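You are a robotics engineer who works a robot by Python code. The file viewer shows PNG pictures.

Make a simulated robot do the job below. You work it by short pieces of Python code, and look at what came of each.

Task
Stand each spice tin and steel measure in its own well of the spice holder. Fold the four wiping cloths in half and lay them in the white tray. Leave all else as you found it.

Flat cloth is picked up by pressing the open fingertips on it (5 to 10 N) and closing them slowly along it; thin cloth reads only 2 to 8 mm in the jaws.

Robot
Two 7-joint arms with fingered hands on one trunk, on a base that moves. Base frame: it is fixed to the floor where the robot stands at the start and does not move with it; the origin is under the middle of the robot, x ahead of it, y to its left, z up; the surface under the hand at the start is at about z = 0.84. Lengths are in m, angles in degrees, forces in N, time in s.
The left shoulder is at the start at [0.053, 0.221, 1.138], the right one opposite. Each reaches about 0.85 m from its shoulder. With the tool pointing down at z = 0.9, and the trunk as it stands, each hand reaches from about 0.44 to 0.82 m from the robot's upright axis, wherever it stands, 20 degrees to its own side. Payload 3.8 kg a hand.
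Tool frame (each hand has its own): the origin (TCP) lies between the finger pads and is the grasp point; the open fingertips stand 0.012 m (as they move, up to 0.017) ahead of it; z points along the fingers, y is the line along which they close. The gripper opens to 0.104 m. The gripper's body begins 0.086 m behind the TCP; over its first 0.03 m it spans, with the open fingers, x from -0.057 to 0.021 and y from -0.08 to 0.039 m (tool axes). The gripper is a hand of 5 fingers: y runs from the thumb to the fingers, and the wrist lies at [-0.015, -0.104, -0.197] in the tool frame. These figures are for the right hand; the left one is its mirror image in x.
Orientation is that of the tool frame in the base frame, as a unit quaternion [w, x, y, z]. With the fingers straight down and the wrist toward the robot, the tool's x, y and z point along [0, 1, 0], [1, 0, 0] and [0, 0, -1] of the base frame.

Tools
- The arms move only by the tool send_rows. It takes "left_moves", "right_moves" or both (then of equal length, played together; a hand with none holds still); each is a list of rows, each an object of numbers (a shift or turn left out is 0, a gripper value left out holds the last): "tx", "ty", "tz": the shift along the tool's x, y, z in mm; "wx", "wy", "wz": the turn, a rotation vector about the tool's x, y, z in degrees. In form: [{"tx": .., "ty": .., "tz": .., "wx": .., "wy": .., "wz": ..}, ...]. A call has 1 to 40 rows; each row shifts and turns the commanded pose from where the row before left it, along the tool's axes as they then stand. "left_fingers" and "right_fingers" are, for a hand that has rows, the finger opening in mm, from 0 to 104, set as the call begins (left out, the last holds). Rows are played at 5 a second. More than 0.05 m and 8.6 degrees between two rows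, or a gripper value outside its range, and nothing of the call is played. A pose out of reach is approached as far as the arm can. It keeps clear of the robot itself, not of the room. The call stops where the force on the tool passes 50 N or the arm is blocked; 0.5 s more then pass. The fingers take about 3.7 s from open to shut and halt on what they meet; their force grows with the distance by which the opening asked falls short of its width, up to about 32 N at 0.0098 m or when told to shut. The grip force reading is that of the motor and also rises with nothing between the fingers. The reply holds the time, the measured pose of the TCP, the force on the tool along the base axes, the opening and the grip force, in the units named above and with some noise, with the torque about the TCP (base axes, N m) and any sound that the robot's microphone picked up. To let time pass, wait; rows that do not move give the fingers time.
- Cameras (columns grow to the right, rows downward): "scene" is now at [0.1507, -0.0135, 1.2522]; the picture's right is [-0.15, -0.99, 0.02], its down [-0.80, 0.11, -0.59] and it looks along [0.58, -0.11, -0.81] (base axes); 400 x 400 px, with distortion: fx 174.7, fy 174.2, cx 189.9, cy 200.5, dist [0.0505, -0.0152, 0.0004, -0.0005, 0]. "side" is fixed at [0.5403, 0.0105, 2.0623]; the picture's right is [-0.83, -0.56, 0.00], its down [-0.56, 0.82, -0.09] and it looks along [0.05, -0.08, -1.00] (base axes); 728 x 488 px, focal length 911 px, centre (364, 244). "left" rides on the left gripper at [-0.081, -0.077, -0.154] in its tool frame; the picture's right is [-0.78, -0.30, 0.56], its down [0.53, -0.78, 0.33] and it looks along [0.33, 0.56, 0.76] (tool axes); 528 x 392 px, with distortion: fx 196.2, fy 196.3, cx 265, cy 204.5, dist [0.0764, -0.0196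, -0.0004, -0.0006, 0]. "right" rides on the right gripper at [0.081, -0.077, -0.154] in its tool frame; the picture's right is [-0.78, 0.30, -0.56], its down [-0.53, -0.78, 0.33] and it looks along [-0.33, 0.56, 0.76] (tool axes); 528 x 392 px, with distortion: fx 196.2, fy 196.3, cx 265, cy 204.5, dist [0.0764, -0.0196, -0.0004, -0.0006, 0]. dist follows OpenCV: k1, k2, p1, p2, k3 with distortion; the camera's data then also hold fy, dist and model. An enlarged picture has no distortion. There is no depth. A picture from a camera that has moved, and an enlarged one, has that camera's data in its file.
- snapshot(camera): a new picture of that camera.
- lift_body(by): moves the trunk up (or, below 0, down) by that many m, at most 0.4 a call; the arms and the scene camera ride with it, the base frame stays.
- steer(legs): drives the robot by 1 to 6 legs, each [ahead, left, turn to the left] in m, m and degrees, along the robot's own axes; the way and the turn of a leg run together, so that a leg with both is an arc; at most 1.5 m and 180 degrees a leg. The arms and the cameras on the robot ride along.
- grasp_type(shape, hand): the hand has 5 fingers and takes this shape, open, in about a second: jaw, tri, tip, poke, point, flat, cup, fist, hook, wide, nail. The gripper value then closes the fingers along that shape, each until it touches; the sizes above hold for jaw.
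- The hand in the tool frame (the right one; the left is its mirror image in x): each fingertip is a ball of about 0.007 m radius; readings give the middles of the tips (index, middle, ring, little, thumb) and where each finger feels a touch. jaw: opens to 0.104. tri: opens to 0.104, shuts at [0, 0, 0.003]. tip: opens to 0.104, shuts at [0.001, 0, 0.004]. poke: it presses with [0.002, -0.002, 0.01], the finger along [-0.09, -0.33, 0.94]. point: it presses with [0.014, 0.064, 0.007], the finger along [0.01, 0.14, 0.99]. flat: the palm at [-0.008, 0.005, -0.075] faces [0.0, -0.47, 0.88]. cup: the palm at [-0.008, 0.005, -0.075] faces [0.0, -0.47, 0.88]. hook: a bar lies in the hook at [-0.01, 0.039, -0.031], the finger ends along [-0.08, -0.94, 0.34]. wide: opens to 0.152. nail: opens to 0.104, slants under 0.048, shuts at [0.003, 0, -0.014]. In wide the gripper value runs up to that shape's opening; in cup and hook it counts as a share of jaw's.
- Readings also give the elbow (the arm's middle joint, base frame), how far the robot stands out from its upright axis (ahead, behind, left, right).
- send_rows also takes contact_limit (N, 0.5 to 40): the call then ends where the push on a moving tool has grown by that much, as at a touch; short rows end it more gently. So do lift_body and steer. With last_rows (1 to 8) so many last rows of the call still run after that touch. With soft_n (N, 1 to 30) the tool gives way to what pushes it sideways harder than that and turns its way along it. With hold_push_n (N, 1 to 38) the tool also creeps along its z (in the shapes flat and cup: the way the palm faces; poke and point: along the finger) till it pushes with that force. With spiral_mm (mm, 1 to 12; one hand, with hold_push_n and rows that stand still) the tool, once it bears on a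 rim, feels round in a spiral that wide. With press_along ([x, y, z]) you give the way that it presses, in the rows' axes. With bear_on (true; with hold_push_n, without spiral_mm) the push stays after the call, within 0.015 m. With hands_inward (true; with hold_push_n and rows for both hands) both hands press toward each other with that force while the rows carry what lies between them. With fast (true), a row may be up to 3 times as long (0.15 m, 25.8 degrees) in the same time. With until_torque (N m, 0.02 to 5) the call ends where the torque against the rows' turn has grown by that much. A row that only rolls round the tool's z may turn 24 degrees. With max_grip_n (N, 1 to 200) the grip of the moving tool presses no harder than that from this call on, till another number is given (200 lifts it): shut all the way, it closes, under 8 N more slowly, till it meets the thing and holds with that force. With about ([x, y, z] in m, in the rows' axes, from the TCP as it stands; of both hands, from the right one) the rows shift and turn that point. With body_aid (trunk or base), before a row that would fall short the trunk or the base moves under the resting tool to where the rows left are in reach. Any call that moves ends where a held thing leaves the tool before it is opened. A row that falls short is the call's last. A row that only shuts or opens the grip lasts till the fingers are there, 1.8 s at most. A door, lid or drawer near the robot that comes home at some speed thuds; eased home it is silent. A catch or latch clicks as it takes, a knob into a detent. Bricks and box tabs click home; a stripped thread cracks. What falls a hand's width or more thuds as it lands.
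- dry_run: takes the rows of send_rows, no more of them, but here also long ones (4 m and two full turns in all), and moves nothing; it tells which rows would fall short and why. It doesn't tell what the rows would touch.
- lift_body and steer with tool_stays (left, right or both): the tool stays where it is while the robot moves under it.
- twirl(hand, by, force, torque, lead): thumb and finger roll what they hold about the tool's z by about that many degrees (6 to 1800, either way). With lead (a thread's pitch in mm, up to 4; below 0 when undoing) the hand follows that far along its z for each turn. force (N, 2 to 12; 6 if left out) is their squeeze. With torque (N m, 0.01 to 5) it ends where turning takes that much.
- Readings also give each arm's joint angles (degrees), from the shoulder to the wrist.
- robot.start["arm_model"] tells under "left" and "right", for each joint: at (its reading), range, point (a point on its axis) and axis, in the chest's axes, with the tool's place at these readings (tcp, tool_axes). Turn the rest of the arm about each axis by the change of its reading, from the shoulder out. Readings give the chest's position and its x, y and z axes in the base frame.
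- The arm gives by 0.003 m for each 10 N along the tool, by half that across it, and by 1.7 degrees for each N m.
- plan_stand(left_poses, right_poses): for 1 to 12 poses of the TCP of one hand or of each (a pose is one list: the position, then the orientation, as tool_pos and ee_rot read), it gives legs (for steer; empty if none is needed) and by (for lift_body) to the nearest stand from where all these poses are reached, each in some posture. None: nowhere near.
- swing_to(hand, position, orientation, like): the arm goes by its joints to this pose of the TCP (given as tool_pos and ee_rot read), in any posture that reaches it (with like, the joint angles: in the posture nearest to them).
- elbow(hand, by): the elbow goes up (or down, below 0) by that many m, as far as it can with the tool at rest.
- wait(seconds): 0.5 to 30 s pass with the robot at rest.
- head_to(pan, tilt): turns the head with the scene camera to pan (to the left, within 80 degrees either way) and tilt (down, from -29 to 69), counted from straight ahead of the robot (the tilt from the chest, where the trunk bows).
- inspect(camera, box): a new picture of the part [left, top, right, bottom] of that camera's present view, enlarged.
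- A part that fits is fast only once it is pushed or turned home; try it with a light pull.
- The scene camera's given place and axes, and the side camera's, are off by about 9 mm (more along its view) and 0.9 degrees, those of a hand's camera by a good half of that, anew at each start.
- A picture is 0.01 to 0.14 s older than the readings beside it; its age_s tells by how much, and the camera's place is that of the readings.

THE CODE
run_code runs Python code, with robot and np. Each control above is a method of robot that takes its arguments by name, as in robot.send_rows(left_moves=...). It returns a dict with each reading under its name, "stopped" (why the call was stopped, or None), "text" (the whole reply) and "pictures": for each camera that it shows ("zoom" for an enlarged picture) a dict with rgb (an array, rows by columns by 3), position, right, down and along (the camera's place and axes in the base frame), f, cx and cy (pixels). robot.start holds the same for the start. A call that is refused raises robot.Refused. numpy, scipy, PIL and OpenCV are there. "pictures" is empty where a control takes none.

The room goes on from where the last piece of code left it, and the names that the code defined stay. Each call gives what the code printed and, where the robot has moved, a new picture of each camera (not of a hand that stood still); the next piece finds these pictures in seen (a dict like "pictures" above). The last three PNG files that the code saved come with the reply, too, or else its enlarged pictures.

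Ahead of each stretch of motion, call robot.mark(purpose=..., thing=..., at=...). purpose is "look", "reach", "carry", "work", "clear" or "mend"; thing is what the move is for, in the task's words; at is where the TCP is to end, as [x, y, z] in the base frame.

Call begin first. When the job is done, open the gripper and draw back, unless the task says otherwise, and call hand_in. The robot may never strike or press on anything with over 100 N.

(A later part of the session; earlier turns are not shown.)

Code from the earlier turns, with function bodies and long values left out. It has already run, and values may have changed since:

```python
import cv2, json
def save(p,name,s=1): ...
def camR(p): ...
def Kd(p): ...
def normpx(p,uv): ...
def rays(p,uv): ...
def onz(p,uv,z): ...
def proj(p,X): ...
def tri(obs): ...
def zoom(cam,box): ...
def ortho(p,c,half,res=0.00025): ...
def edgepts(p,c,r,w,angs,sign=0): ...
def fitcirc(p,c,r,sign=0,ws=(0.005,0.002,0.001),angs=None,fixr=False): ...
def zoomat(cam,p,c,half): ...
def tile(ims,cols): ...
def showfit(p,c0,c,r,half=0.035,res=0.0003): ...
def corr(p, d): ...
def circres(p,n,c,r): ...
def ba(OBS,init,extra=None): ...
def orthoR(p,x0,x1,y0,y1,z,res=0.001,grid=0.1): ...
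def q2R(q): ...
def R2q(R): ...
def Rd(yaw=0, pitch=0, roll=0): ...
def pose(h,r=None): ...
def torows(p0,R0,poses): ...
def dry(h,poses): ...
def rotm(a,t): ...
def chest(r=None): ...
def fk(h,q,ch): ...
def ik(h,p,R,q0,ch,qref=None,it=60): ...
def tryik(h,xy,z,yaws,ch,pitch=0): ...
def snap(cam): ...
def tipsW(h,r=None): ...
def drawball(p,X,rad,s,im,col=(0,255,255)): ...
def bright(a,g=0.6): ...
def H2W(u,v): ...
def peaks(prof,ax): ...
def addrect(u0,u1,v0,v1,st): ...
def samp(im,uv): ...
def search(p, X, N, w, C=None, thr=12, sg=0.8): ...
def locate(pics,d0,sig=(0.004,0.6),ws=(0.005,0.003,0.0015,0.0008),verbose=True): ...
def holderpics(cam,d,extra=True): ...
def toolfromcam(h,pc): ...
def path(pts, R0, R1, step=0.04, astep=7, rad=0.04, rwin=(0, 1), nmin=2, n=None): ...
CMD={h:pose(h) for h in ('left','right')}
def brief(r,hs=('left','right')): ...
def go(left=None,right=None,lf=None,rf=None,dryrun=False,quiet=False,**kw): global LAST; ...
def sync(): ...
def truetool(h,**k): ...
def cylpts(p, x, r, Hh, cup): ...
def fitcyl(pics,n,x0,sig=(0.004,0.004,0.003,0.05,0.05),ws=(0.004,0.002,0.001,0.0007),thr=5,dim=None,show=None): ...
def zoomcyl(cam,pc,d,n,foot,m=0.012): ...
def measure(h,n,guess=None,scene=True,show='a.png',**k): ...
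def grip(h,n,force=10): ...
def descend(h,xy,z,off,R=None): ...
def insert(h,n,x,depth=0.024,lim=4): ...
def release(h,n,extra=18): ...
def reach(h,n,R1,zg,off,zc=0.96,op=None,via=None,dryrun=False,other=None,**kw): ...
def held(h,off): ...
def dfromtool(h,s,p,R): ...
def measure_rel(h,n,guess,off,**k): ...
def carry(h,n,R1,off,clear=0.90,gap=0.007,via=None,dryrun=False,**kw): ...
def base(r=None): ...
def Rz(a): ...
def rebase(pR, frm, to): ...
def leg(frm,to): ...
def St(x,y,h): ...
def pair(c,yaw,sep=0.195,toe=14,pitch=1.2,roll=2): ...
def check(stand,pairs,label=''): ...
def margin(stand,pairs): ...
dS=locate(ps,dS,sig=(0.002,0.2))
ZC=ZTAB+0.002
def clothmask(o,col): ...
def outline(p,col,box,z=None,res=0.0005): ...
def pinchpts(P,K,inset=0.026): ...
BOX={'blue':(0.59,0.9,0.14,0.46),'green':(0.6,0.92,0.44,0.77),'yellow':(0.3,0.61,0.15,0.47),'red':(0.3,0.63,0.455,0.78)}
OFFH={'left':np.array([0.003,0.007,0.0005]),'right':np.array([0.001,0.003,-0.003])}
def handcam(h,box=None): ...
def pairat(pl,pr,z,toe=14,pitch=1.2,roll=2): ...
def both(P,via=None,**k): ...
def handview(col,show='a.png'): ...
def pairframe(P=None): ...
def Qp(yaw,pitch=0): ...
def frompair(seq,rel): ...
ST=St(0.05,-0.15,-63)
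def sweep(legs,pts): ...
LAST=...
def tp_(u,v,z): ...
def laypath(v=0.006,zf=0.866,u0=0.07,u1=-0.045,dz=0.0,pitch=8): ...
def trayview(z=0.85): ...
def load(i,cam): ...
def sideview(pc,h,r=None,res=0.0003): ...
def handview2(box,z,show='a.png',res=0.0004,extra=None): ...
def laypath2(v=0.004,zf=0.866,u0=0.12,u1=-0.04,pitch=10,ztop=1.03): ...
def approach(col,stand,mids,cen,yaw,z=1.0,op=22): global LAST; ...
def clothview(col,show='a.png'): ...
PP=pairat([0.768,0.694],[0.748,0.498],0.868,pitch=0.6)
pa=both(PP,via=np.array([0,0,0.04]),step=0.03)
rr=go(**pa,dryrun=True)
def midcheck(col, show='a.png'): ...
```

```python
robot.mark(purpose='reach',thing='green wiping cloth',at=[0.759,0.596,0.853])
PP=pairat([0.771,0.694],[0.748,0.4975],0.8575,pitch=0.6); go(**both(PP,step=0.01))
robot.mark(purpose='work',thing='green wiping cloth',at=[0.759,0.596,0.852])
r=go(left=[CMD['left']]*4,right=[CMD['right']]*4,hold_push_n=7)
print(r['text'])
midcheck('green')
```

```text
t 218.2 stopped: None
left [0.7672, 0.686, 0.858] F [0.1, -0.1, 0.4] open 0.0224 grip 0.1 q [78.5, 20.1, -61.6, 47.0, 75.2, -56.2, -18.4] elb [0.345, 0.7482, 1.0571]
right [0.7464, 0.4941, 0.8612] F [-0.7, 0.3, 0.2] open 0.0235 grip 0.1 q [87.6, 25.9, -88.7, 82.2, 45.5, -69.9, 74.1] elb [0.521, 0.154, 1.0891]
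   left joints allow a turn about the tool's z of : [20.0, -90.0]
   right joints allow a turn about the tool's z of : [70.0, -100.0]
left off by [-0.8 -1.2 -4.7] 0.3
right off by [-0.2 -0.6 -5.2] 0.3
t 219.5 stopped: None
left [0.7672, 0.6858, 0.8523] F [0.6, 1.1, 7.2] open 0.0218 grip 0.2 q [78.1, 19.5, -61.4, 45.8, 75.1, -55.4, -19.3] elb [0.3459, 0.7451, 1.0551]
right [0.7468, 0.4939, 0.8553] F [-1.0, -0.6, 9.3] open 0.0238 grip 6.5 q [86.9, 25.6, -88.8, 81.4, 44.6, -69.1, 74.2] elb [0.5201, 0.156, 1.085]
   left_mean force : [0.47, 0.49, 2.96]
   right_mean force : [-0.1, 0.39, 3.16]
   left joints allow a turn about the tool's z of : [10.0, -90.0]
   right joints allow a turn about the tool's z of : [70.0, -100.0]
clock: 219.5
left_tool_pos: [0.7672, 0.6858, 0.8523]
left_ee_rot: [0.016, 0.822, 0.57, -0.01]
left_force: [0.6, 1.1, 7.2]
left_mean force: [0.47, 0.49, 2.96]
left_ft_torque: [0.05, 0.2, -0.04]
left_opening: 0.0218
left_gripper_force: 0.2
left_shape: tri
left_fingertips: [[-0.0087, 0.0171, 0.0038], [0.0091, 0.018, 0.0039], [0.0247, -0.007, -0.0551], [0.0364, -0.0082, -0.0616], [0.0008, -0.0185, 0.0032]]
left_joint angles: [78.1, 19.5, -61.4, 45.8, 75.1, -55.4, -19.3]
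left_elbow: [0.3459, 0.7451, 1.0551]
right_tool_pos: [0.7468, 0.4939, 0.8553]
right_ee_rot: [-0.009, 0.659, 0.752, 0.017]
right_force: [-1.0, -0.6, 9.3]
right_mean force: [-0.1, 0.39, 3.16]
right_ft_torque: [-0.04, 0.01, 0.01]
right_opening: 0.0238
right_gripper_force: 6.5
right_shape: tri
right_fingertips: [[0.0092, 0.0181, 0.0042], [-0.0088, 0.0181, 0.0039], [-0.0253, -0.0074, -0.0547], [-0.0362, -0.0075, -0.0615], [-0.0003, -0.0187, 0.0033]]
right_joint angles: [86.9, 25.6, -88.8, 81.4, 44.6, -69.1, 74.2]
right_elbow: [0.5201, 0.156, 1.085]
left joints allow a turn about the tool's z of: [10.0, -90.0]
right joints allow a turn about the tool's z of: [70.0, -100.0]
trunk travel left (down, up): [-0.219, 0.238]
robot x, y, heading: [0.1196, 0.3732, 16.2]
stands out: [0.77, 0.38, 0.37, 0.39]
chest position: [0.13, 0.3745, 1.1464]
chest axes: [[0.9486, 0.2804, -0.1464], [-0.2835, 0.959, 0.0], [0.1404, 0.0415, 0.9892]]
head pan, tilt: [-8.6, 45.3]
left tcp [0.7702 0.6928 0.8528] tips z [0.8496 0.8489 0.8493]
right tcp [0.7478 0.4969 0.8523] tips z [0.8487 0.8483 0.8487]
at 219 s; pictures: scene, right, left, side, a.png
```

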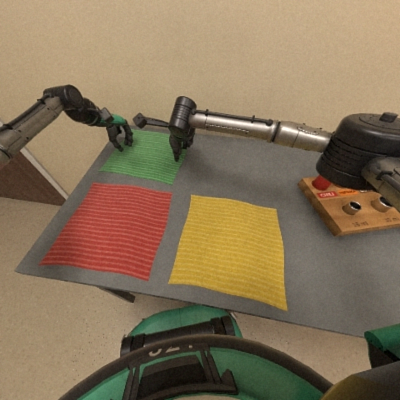

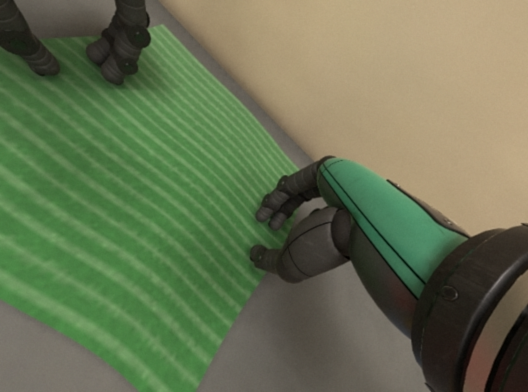

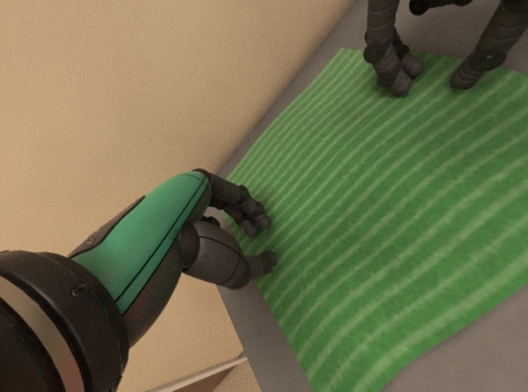

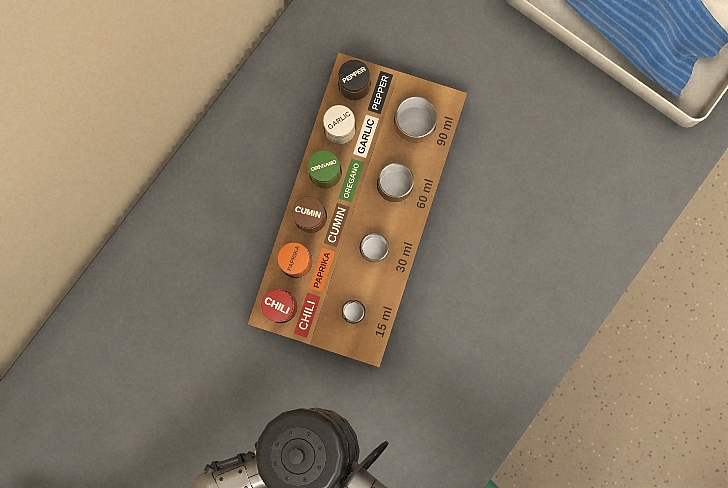

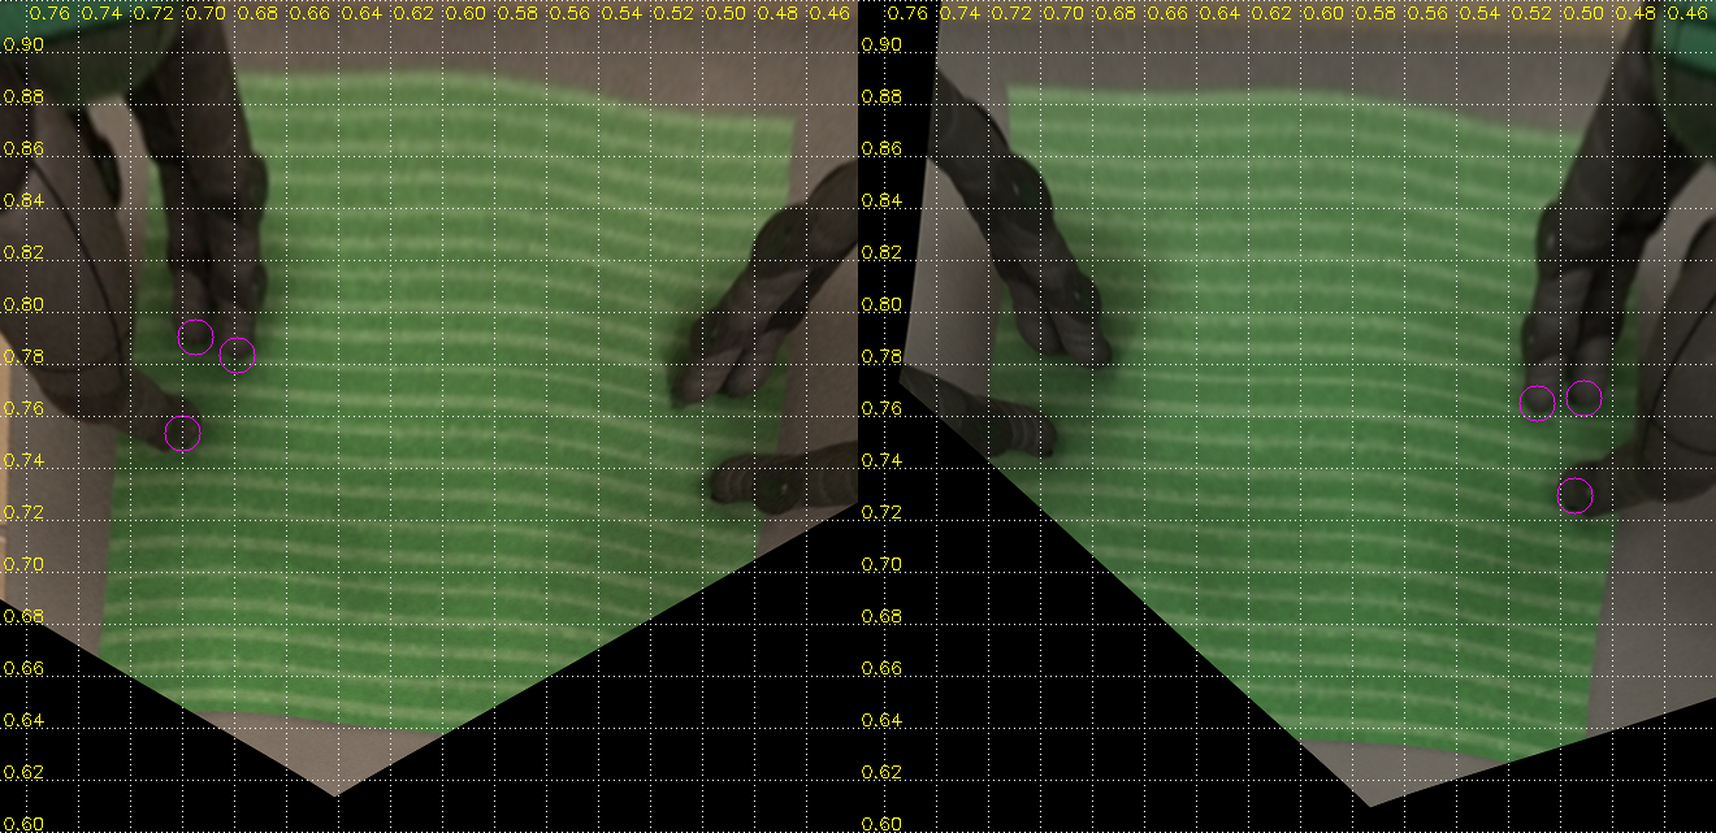

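```python
r=go(left=[CMD['left']]*7,right=[CMD['right']]*7,hold_push_n=7,lf=0,rf=0,max_grip_n=25)
print(r['left_fingertips'],r['right_fingertips'])
midcheck('green')
```

```text
t 220.4 stopped: stopped in row 1 (right hand): the held thing left the tool; the commanded pose is now the measured one
left [0.7677, 0.6859, 0.8527] F [0.1, 0.7, 2.6] open 0.0065 grip 0.1 q [78.2, 19.5, -61.4, 45.9, 75.1, -55.7, -19.1] elb [0.3459, 0.7451, 1.0551]
right [0.748, 0.4935, 0.8548] F [0.6, -0.1, 4.6] open 0.0037 grip 0.1 q [86.9, 25.6, -88.7, 81.4, 44.7, -69.2, 74.1] elb [0.5201, 0.155, 1.0848]
   left joints allow a turn about the tool's z of : [10.0, -90.0]
   right joints allow a turn about the tool's z of : [70.0, -100.0]
   stopped in row 1 (right hand) : the held thing left the tool; the commanded pose is now the measured one
[[-0.0095, 0.005, 0.0043], [0.0081, 0.0073, 0.0036], [0.0247, -0.007, -0.0551], [0.0364, -0.0082, -0.0616], [0.0004, -0.0179, 0.003]] [[0.0099, 0.0086, 0.0033], [-0.0088, 0.007, 0.0033], [-0.0253, -0.0074, -0.0547], [-0.0362, -0.0075, -0.0615], [-0.0001, -0.0052, 0.0018]]
left tcp [0.7707 0.6929 0.8532] tips z [0.8493 0.8494 0.85  ]
right tcp [0.749  0.4965 0.8518] tips z [0.849  0.8483 0.8499]
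at 220 s; pictures: scene, right, left, side, a.png
```

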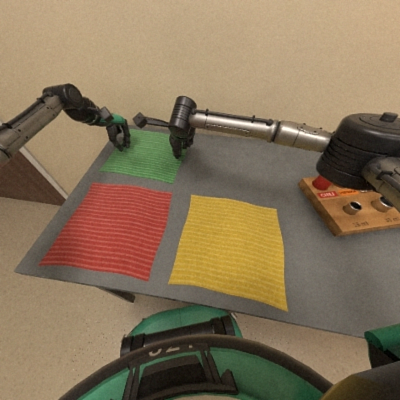

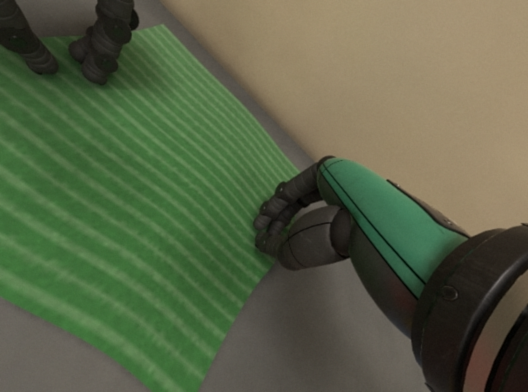

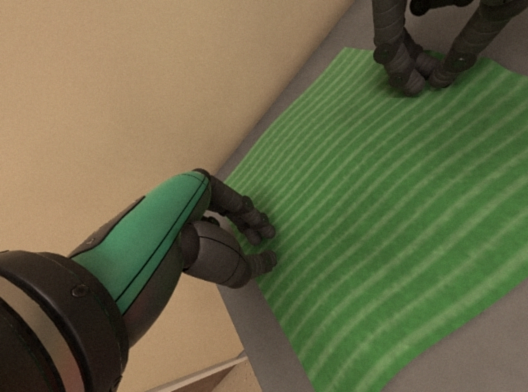

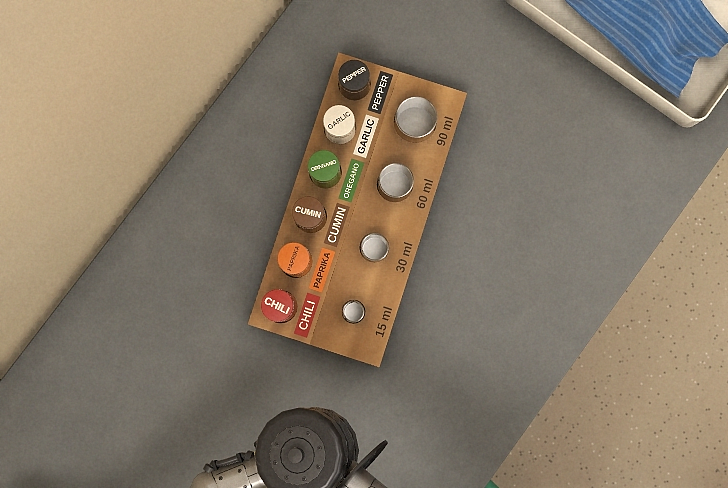

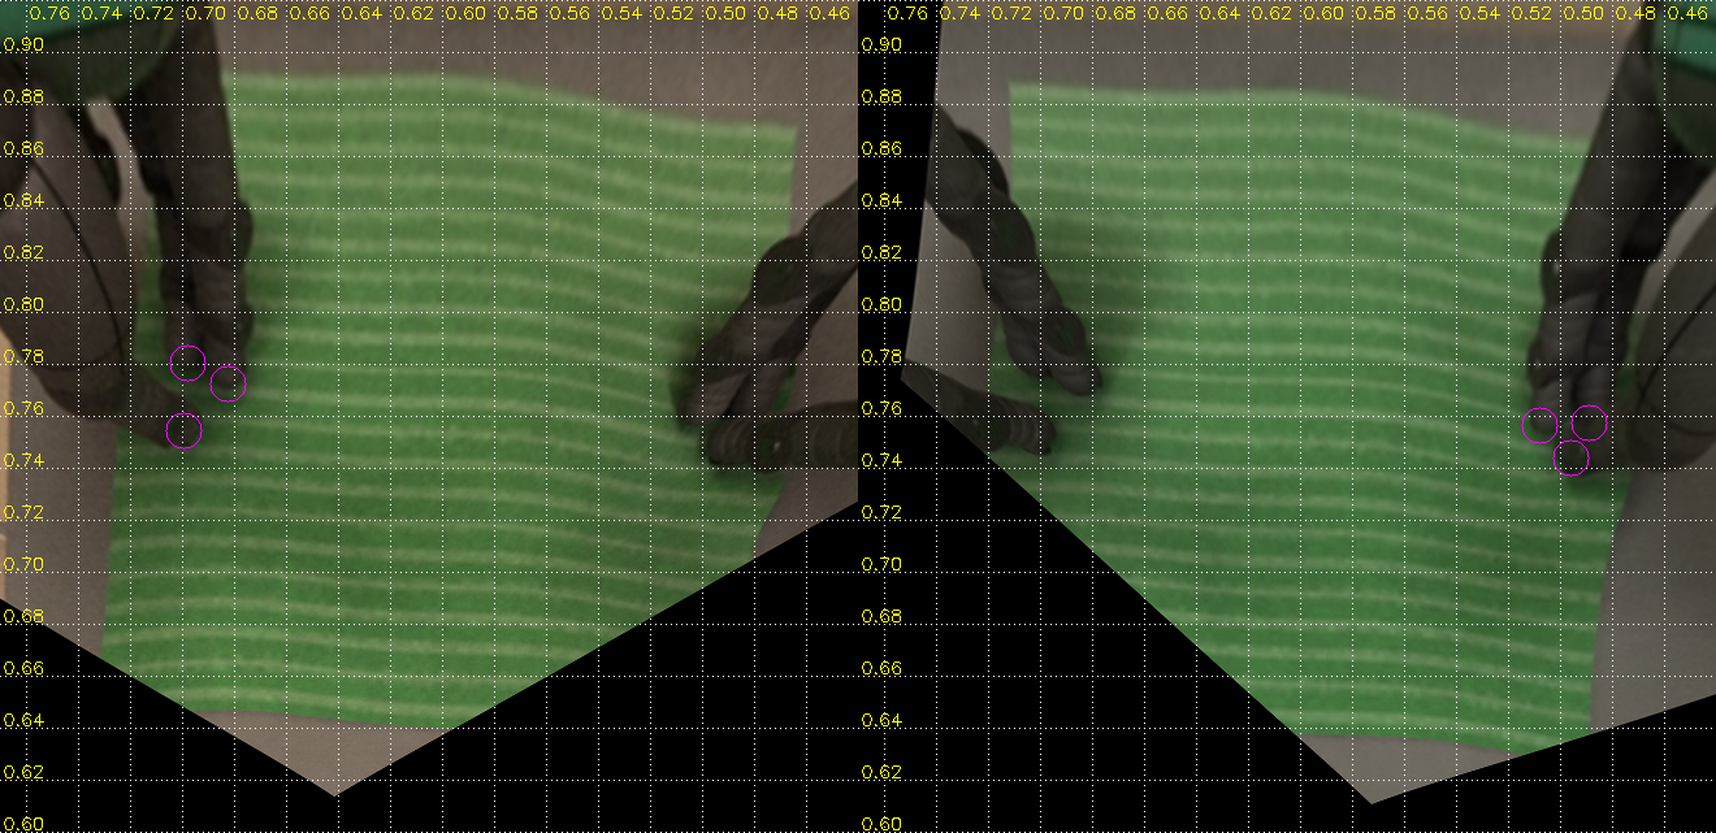

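```python
r=go(left=[CMD['left']]*6,right=[CMD['right']]*6,hold_push_n=7,lf=0,rf=0,max_grip_n=25)
print(r['left_fingertips'],r['right_fingertips'])
print([ (k,v) for k,v in r.items() if 'touch' in k or 'feel' in k])
midcheck('green')
```

```text
left off by [-1.1  0.5 -2.3] 0.2
t 222.2 stopped: None
left [0.7666, 0.6864, 0.8504] F [-3.5, 1.7, 7.9] open 0.0 grip 24.9 q [78.0, 19.4, -61.3, 45.6, 75.0, -55.4, -19.4] elb [0.346, 0.7449, 1.054]
right [0.7482, 0.4938, 0.8551] F [1.7, 0.8, 6.1] open 0.0 grip 24.9 q [86.8, 25.5, -88.7, 81.1, 44.6, -69.1, 74.0] elb [0.5201, 0.156, 1.0849]
   left_mean force : [-1.79, 0.8, 5.2]
   right_mean force : [1.31, 0.4, 6.07]
   left joints allow a turn about the tool's z of : [10.0, -90.0]
   right joints allow a turn about the tool's z of : [70.0, -100.0]
[[-0.0079, -0.0018, 0.0025], [0.0091, -0.0056, 0.0013], [0.0256, -0.0062, -0.0641], [0.0375, -0.0065, -0.0699], [0.0004, -0.0072, 0.0009]] [[0.0101, 0.0019, 0.004], [-0.0078, 0.001, 0.0028], [-0.0246, -0.0067, -0.0642], [-0.0356, -0.0074, -0.0692], [0.0011, 0.001, 0.0032]]
[]
left tcp [0.7696 0.6934 0.8509] tips z [0.8486 0.8492 0.8499]
right tcp [0.7492 0.4968 0.8521] tips z [0.8485 0.849  0.849 ]
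at 222 s; pictures: scene, right, left, side, a.png
```

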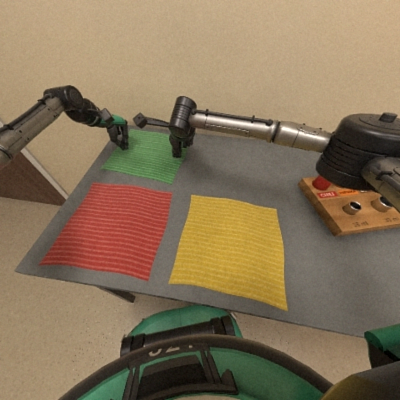

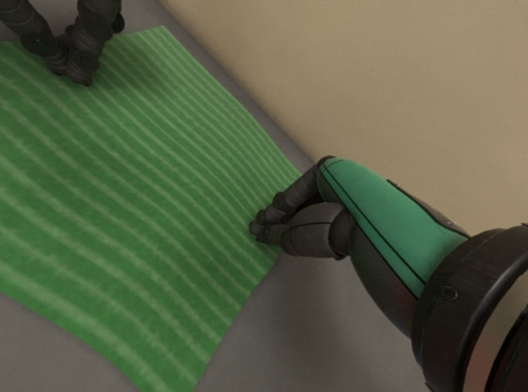

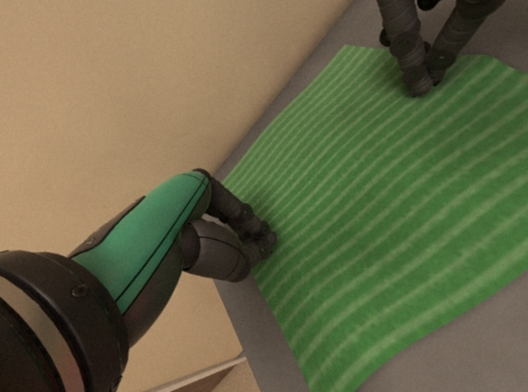

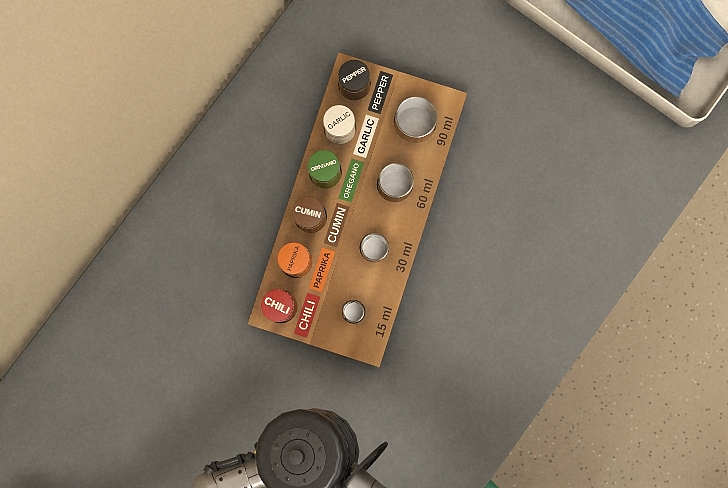

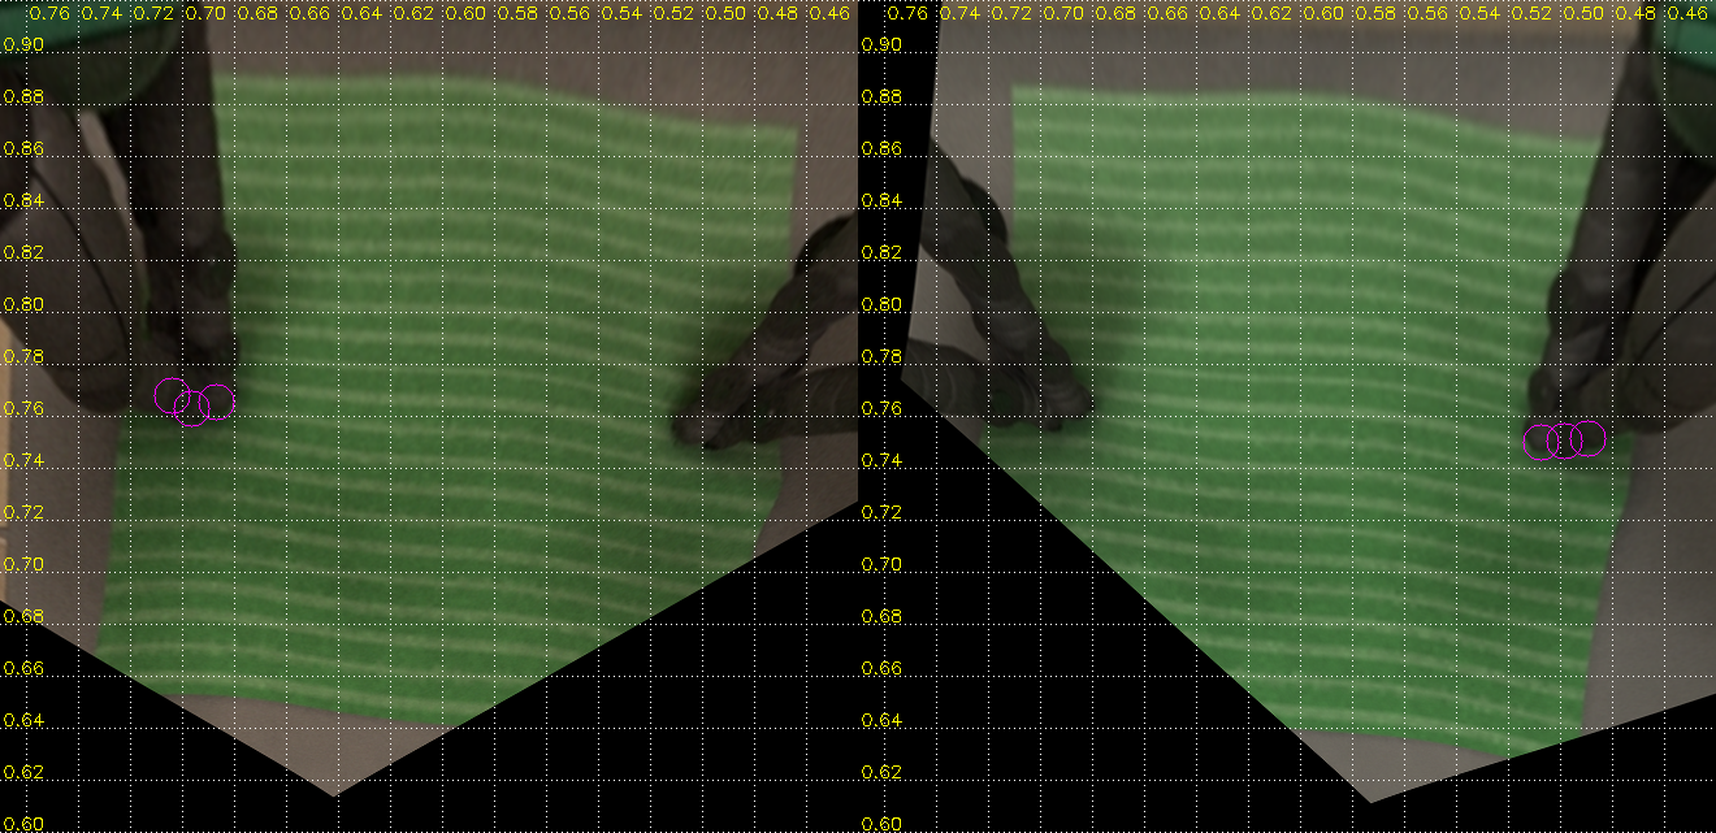

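```python
c0,Q0,REL=pairframe()
print(c0,{h:REL[h][0] for h in REL})
for h in REL: REL[h]=(REL[h][0]*[1,1,0],REL[h][1])
robot.mark(purpose='work',thing='green wiping cloth',at=[float(c0[0]),float(c0[1]),0.92])
s=path([c0,[c0[0],c0[1],0.915]],Q0,Q0,step=0.012)
r=go(**frompair(s,REL))
```

```text
[0.7594 0.5951 0.8515] {'left': array([-0.    ,  0.0988, -0.0006]), 'right': array([-0.    , -0.0988,  0.0006])}
left off by [ 1.5 -0.1 -3.9] 0.1
right off by [ 0.2  0.3 -4.4] 0.3
t 224.2 stopped: None
left [0.7681, 0.6863, 0.9106] F [0.5, -0.1, 0.1] open 0.0 grip 0.1 q [82.3, 21.0, -59.7, 49.7, 74.3, -61.6, -15.7] elb [0.3473, 0.7541, 1.0762]
right [0.7484, 0.4941, 0.9136] F [-0.5, 0.4, -0.1] open 0.0 grip 2.8 q [90.9, 26.4, -84.6, 83.6, 48.7, -74.9, 70.7] elb [0.5232, 0.1521, 1.106]
   left joints allow a turn about the tool's z of : [20.0, -90.0]
   right joints allow a turn about the tool's z of : [80.0, -110.0]
at 224 s; pictures: scene, right, left, side
```

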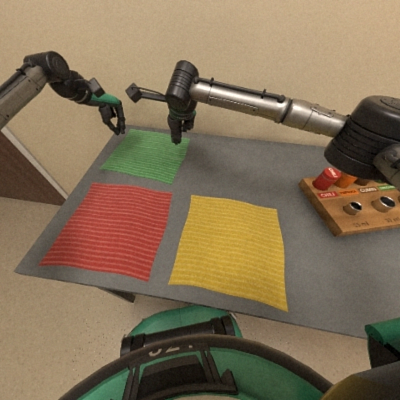

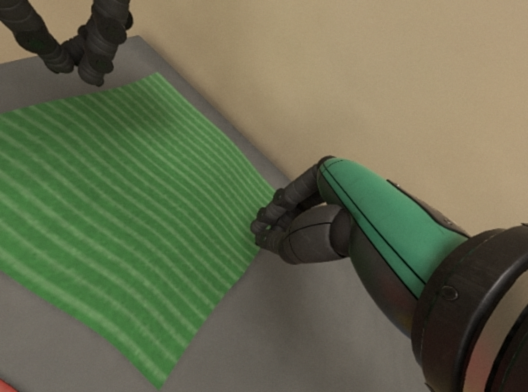

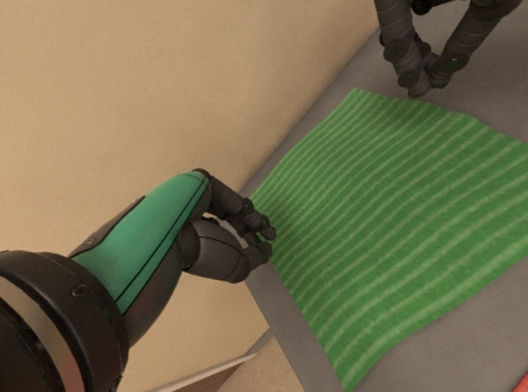

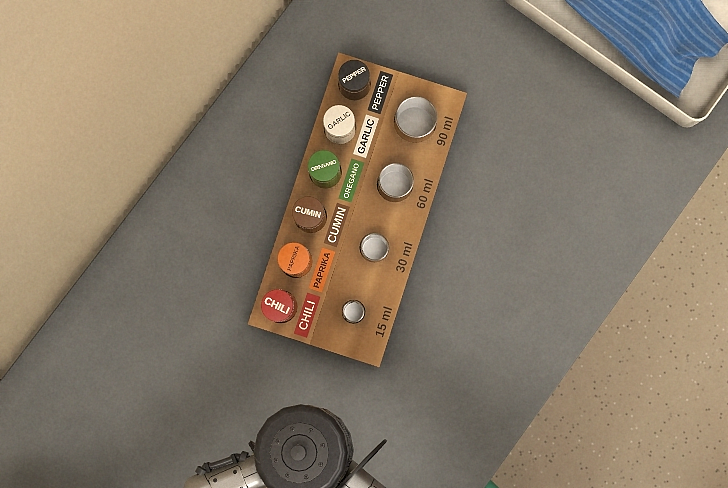

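```python
robot.mark(purpose='mend',thing='green wiping cloth',at=[0.764,0.596,0.86])
PP=pairat([0.775,0.694],[0.752,0.4985],0.862,pitch=0.6); r=go(**both(PP,step=0.007),lf=54,rf=54)
print(r['left_fingertips'],r['right_fingertips'])
midcheck('green')
```

```text
t 226.8 stopped: None
left [0.7725, 0.6873, 0.8607] F [0.4, 0.0, 0.4] open 0.053 grip 0.0 q [78.8, 18.3, -59.3, 44.2, 73.9, -56.9, -20.1] elb [0.35, 0.7408, 1.058]
right [0.751, 0.4956, 0.8645] F [-0.2, 0.7, -0.3] open 0.0534 grip 0.0 q [87.2, 25.3, -87.3, 81.0, 45.3, -70.3, 72.8] elb [0.5201, 0.1569, 1.0871]
   left joints allow a turn about the tool's z of : [10.0, -90.0]
   right joints allow a turn about the tool's z of : [70.0, -100.0]
[[-0.0091, 0.0341, 0.0044], [0.0092, 0.0338, 0.004], [0.0247, -0.007, -0.0546], [0.037, -0.0078, -0.0625], [0.0005, -0.0352, 0.0026]] [[0.0099, 0.034, 0.0038], [-0.0084, 0.034, 0.0045], [-0.025, -0.0071, -0.0558], [-0.0354, -0.0077, -0.0618], [0.0003, -0.0353, 0.0031]]
left tcp [0.7755 0.6943 0.8612] tips z [0.8576 0.8573 0.8581]
right tcp [0.752  0.4986 0.8615] tips z [0.8584 0.857  0.8581]
at 227 s; pictures: scene, right, left, side, a.png
```

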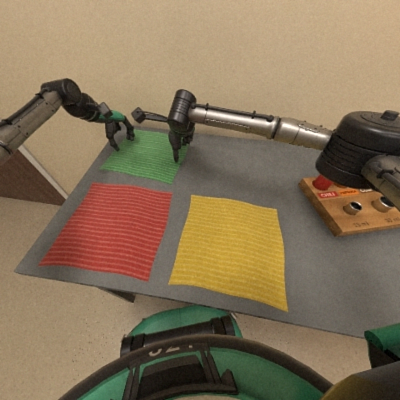

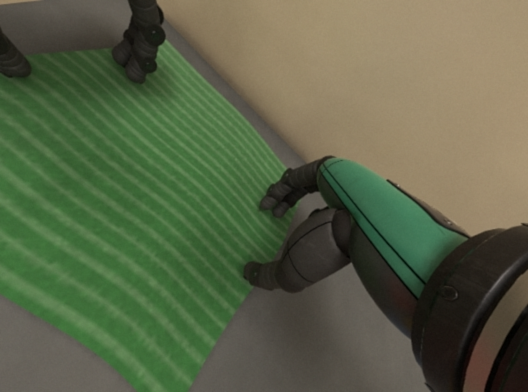

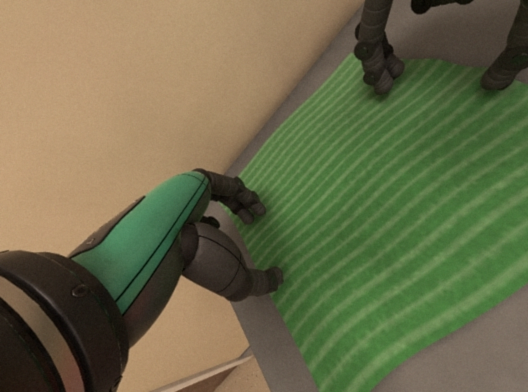

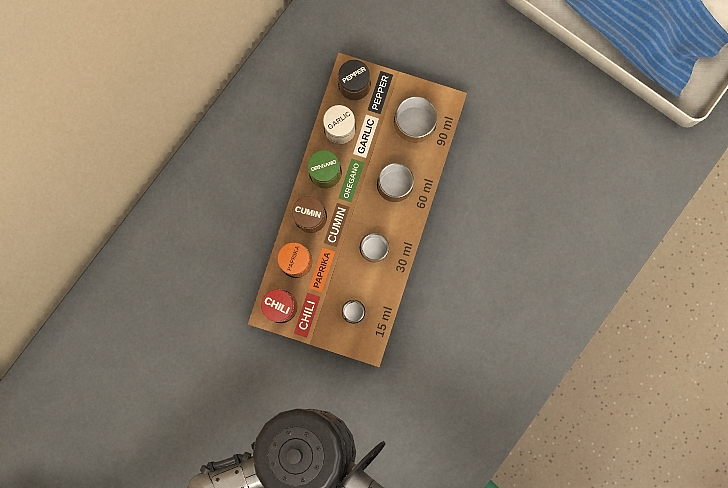

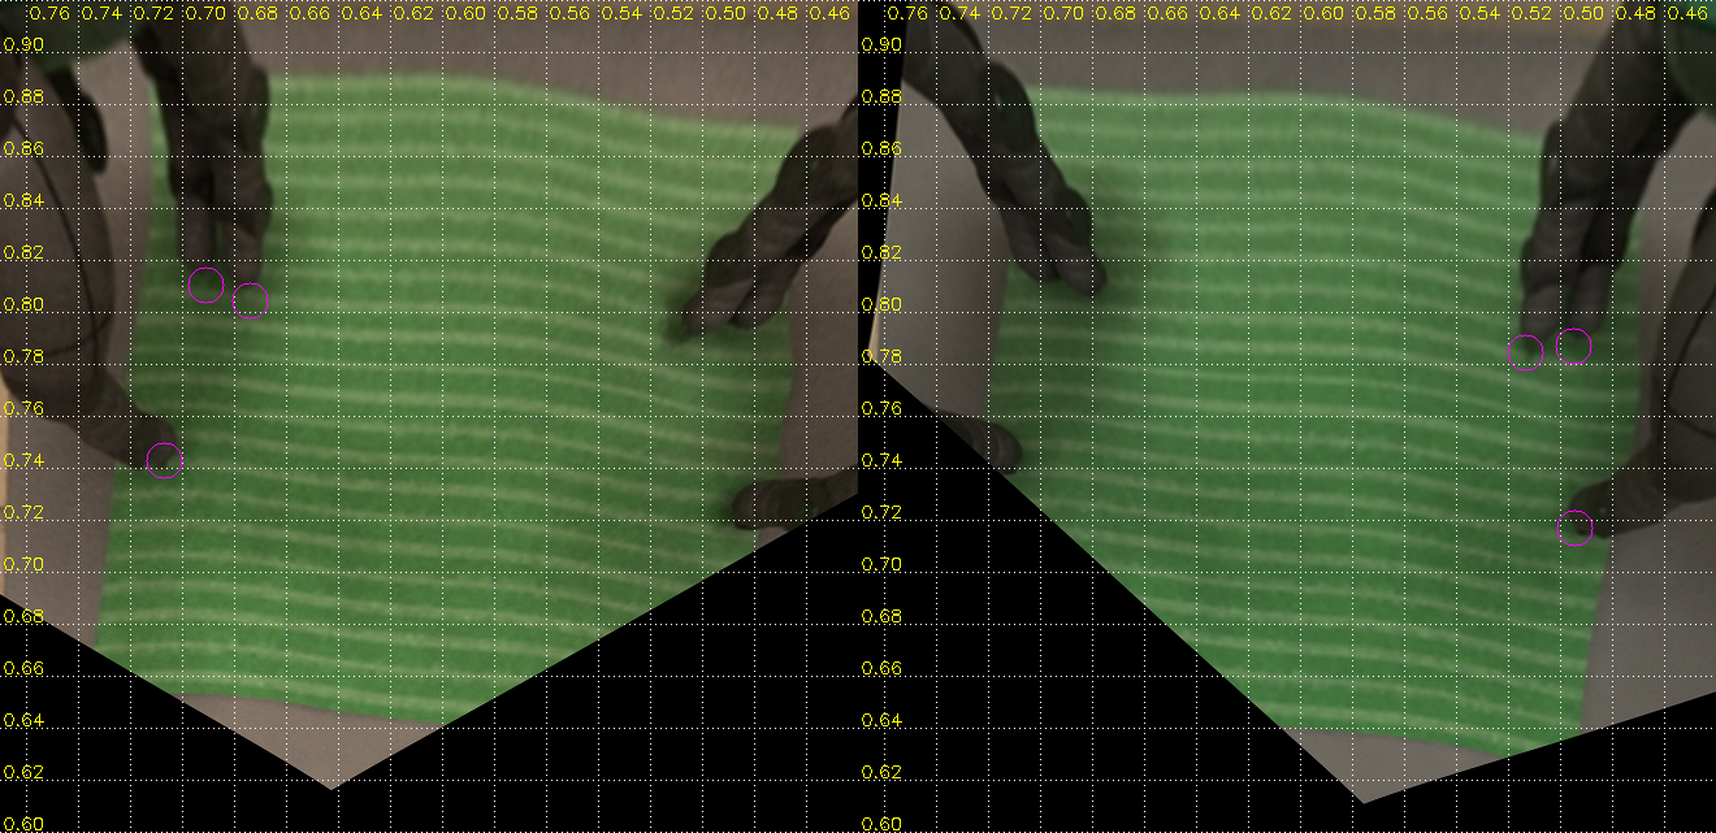

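```python
robot.mark(purpose='work',thing='green wiping cloth',at=[0.763,0.596,0.852])
PP=pairat([0.774,0.693],[0.752,0.4995],0.856,pitch=0.6); go(**both(PP,step=0.007),quiet=True)
r=go(left=[CMD['left']]*4,right=[CMD['right']]*4,hold_push_n=8)
print(r['left_fingertips'],r['right_fingertips'])
r=go(left=[CMD['left']]*6,right=[CMD['right']]*6,hold_push_n=8,lf=28,rf=28)
print(r['left_fingertips'],r['right_fingertips'])
midcheck('green')
```

```text
left off by [ 0.1 -0.6 -3. ] 0.1
right off by [-0.7  0.9 -3.5] 0.2
t 228.7 stopped: None
left [0.7711, 0.6854, 0.8525] F [1.3, 1.8, 8.3] open 0.0544 grip 0.0 q [78.2, 17.6, -59.3, 43.1, 73.6, -56.2, -20.6] elb [0.351, 0.737, 1.0548]
right [0.7503, 0.4974, 0.8555] F [0.2, 0.2, 8.3] open 0.0541 grip 0.0 q [86.1, 24.7, -87.5, 80.0, 44.2, -69.3, 73.1] elb [0.52, 0.1599, 1.082]
   left_mean force : [0.93, 1.18, 5.08]
   right_mean force : [0.05, -0.21, 5.74]
   left joints allow a turn about the tool's z of : [10.0, -90.0]
   right joints allow a turn about the tool's z of : [70.0, -100.0]
[[-0.0091, 0.0341, 0.0044], [0.0092, 0.0338, 0.004], [0.0247, -0.007, -0.0546], [0.037, -0.0078, -0.0625], [0.0012, -0.0349, 0.0027]] [[0.0099, 0.034, 0.0038], [-0.0086, 0.0345, 0.0041], [-0.025, -0.0071, -0.0558], [-0.0354, -0.0077, -0.0618], [-0.0007, -0.0355, 0.0024]]
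left off by [ 0.3 -1.9 -1.3] 0.5
right off by [ 1.3 -1.3 -0.8] 0.4
t 231.0 stopped: None
left [0.7714, 0.6835, 0.8512] F [2.3, -0.8, 9.5] open 0.0136 grip 0.8 q [77.8, 17.7, -59.1, 43.3, 73.8, -55.8, -20.7] elb [0.3501, 0.737, 1.0529]
right [0.7516, 0.4961, 0.8547] F [2.2, 0.1, 9.8] open 0.0102 grip 0.9 q [86.0, 24.8, -87.5, 80.0, 43.7, -69.1, 73.5] elb [0.519, 0.1592, 1.081]
   left_mean force : [1.55, -0.51, 6.87]
   right_mean force : [1.1, 0.37, 7.12]
   left joints allow a turn about the tool's z of : [10.0, -90.0]
   right joints allow a turn about the tool's z of : [70.0, -100.0]
[[-0.0075, 0.011, 0.0031], [0.0093, 0.0124, 0.0026], [0.0246, -0.0073, -0.059], [0.0366, -0.0071, -0.0651], [-0.0002, -0.011, 0.0022]] [[0.0075, 0.0077, 0.0038], [-0.0095, 0.0115, 0.0024], [-0.0247, -0.0075, -0.06], [-0.0363, -0.0082, -0.0659], [0.0001, -0.0092, 0.0016]]
left tcp [0.7744 0.6905 0.8517] tips z [0.8491 0.849  0.8493]
right tcp [0.7526 0.4991 0.8517] tips z [0.8483 0.8491 0.8499]
at 231 s; pictures: scene, right, left, side, a.png
```

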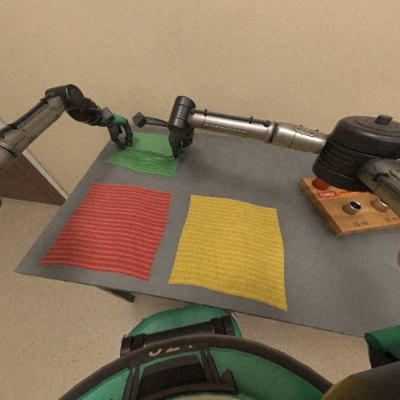

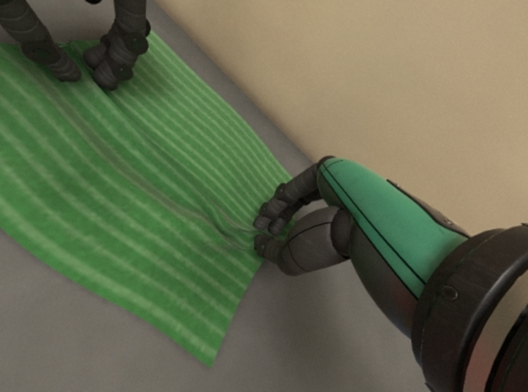

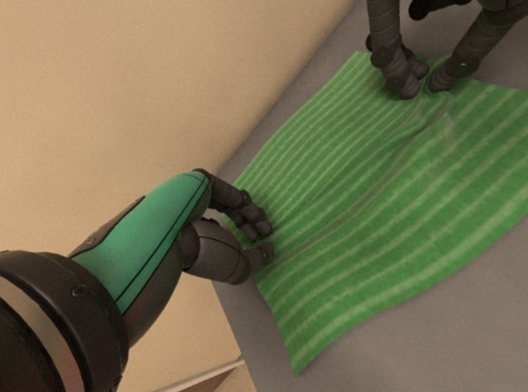

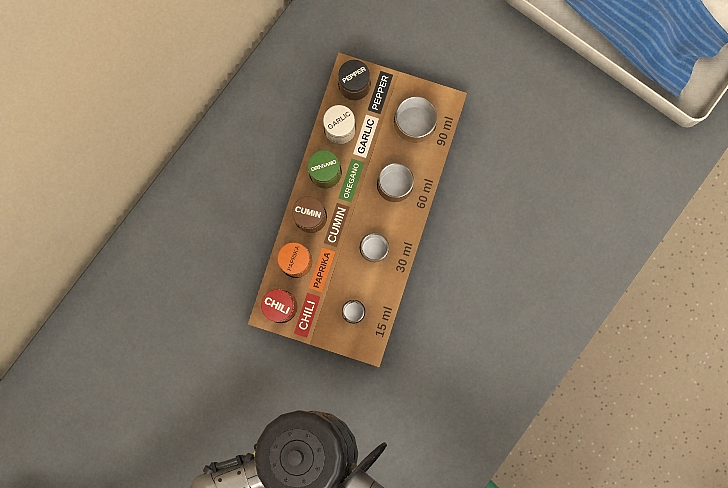

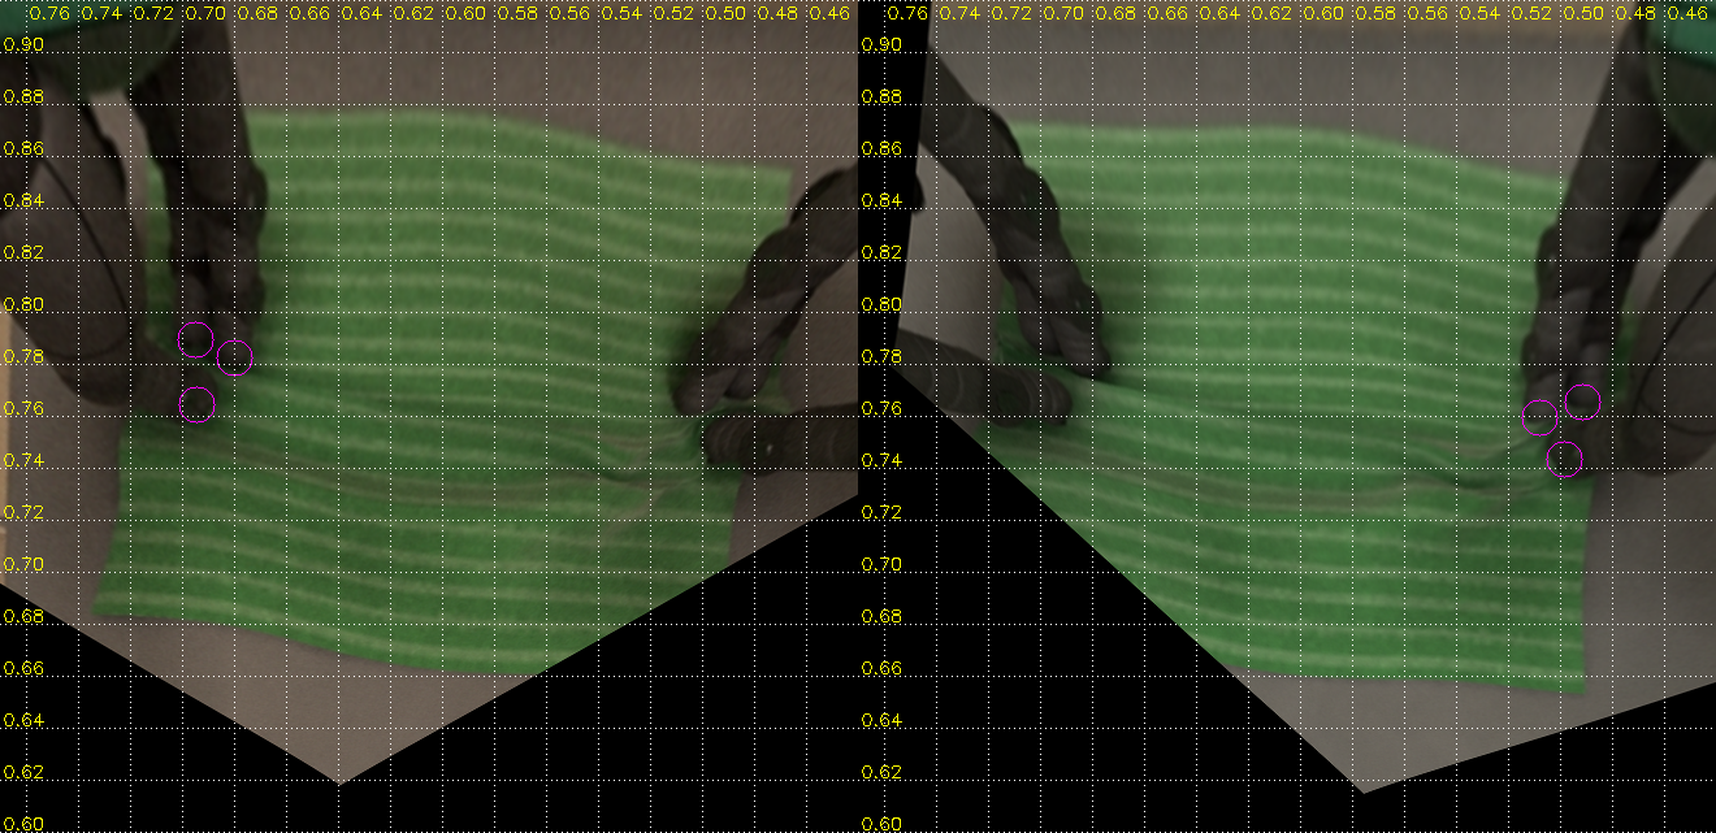

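```python
r=go(left=[CMD['left']]*5,right=[CMD['right']]*5,hold_push_n=7,lf=0,rf=0,max_grip_n=25)
print(r['left_fingertips'],r['right_fingertips'])
midcheck('green')
```

```text
right off by [-2.5  2.9  1. ] 0.4
t 233.0 stopped: stopped in row 5 (left hand): the held thing left the tool; the commanded pose is now the measured one
left [0.7706, 0.6848, 0.8515] F [-3.3, 2.0, 6.7] open 0.0 grip 0.1 q [78.0, 17.6, -59.1, 43.2, 73.7, -56.3, -20.6] elb [0.3511, 0.7369, 1.054]
right [0.7491, 0.499, 0.8557] F [-1.1, 0.9, 1.0] open 0.0 grip 24.8 q [85.9, 24.8, -87.3, 80.4, 44.0, -69.2, 73.3] elb [0.519, 0.1592, 1.081]
   left_mean force : [0.44, -1.8, 6.45]
   right_mean force : [-0.01, 2.59, 7.69]
   left joints allow a turn about the tool's z of : [10.0, -90.0]
   right joints allow a turn about the tool's z of : [70.0, -100.0]
   stopped in row 5 (left hand) : the held thing left the tool; the commanded pose is now the measured one
[[-0.0089, 0.0025, 0.0043], [0.0105, -0.0063, -0.0012], [0.0241, -0.0067, -0.0559], [0.0361, -0.0092, -0.0617], [-0.0012, 0.0082, -0.0015]] [[0.0079, -0.004, 0.0016], [-0.0125, 0.0056, 0.0031], [-0.0258, -0.0044, -0.0649], [-0.0374, -0.006, -0.0698], [-0.0023, -0.001, 0.0004]]
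left tcp [0.7736 0.6918 0.852 ] tips z [0.8481 0.8527 0.8536]
right tcp [0.7501 0.502  0.8527] tips z [0.8514 0.8492 0.8522]
at 233 s; pictures: scene, right, left, side, a.png
```

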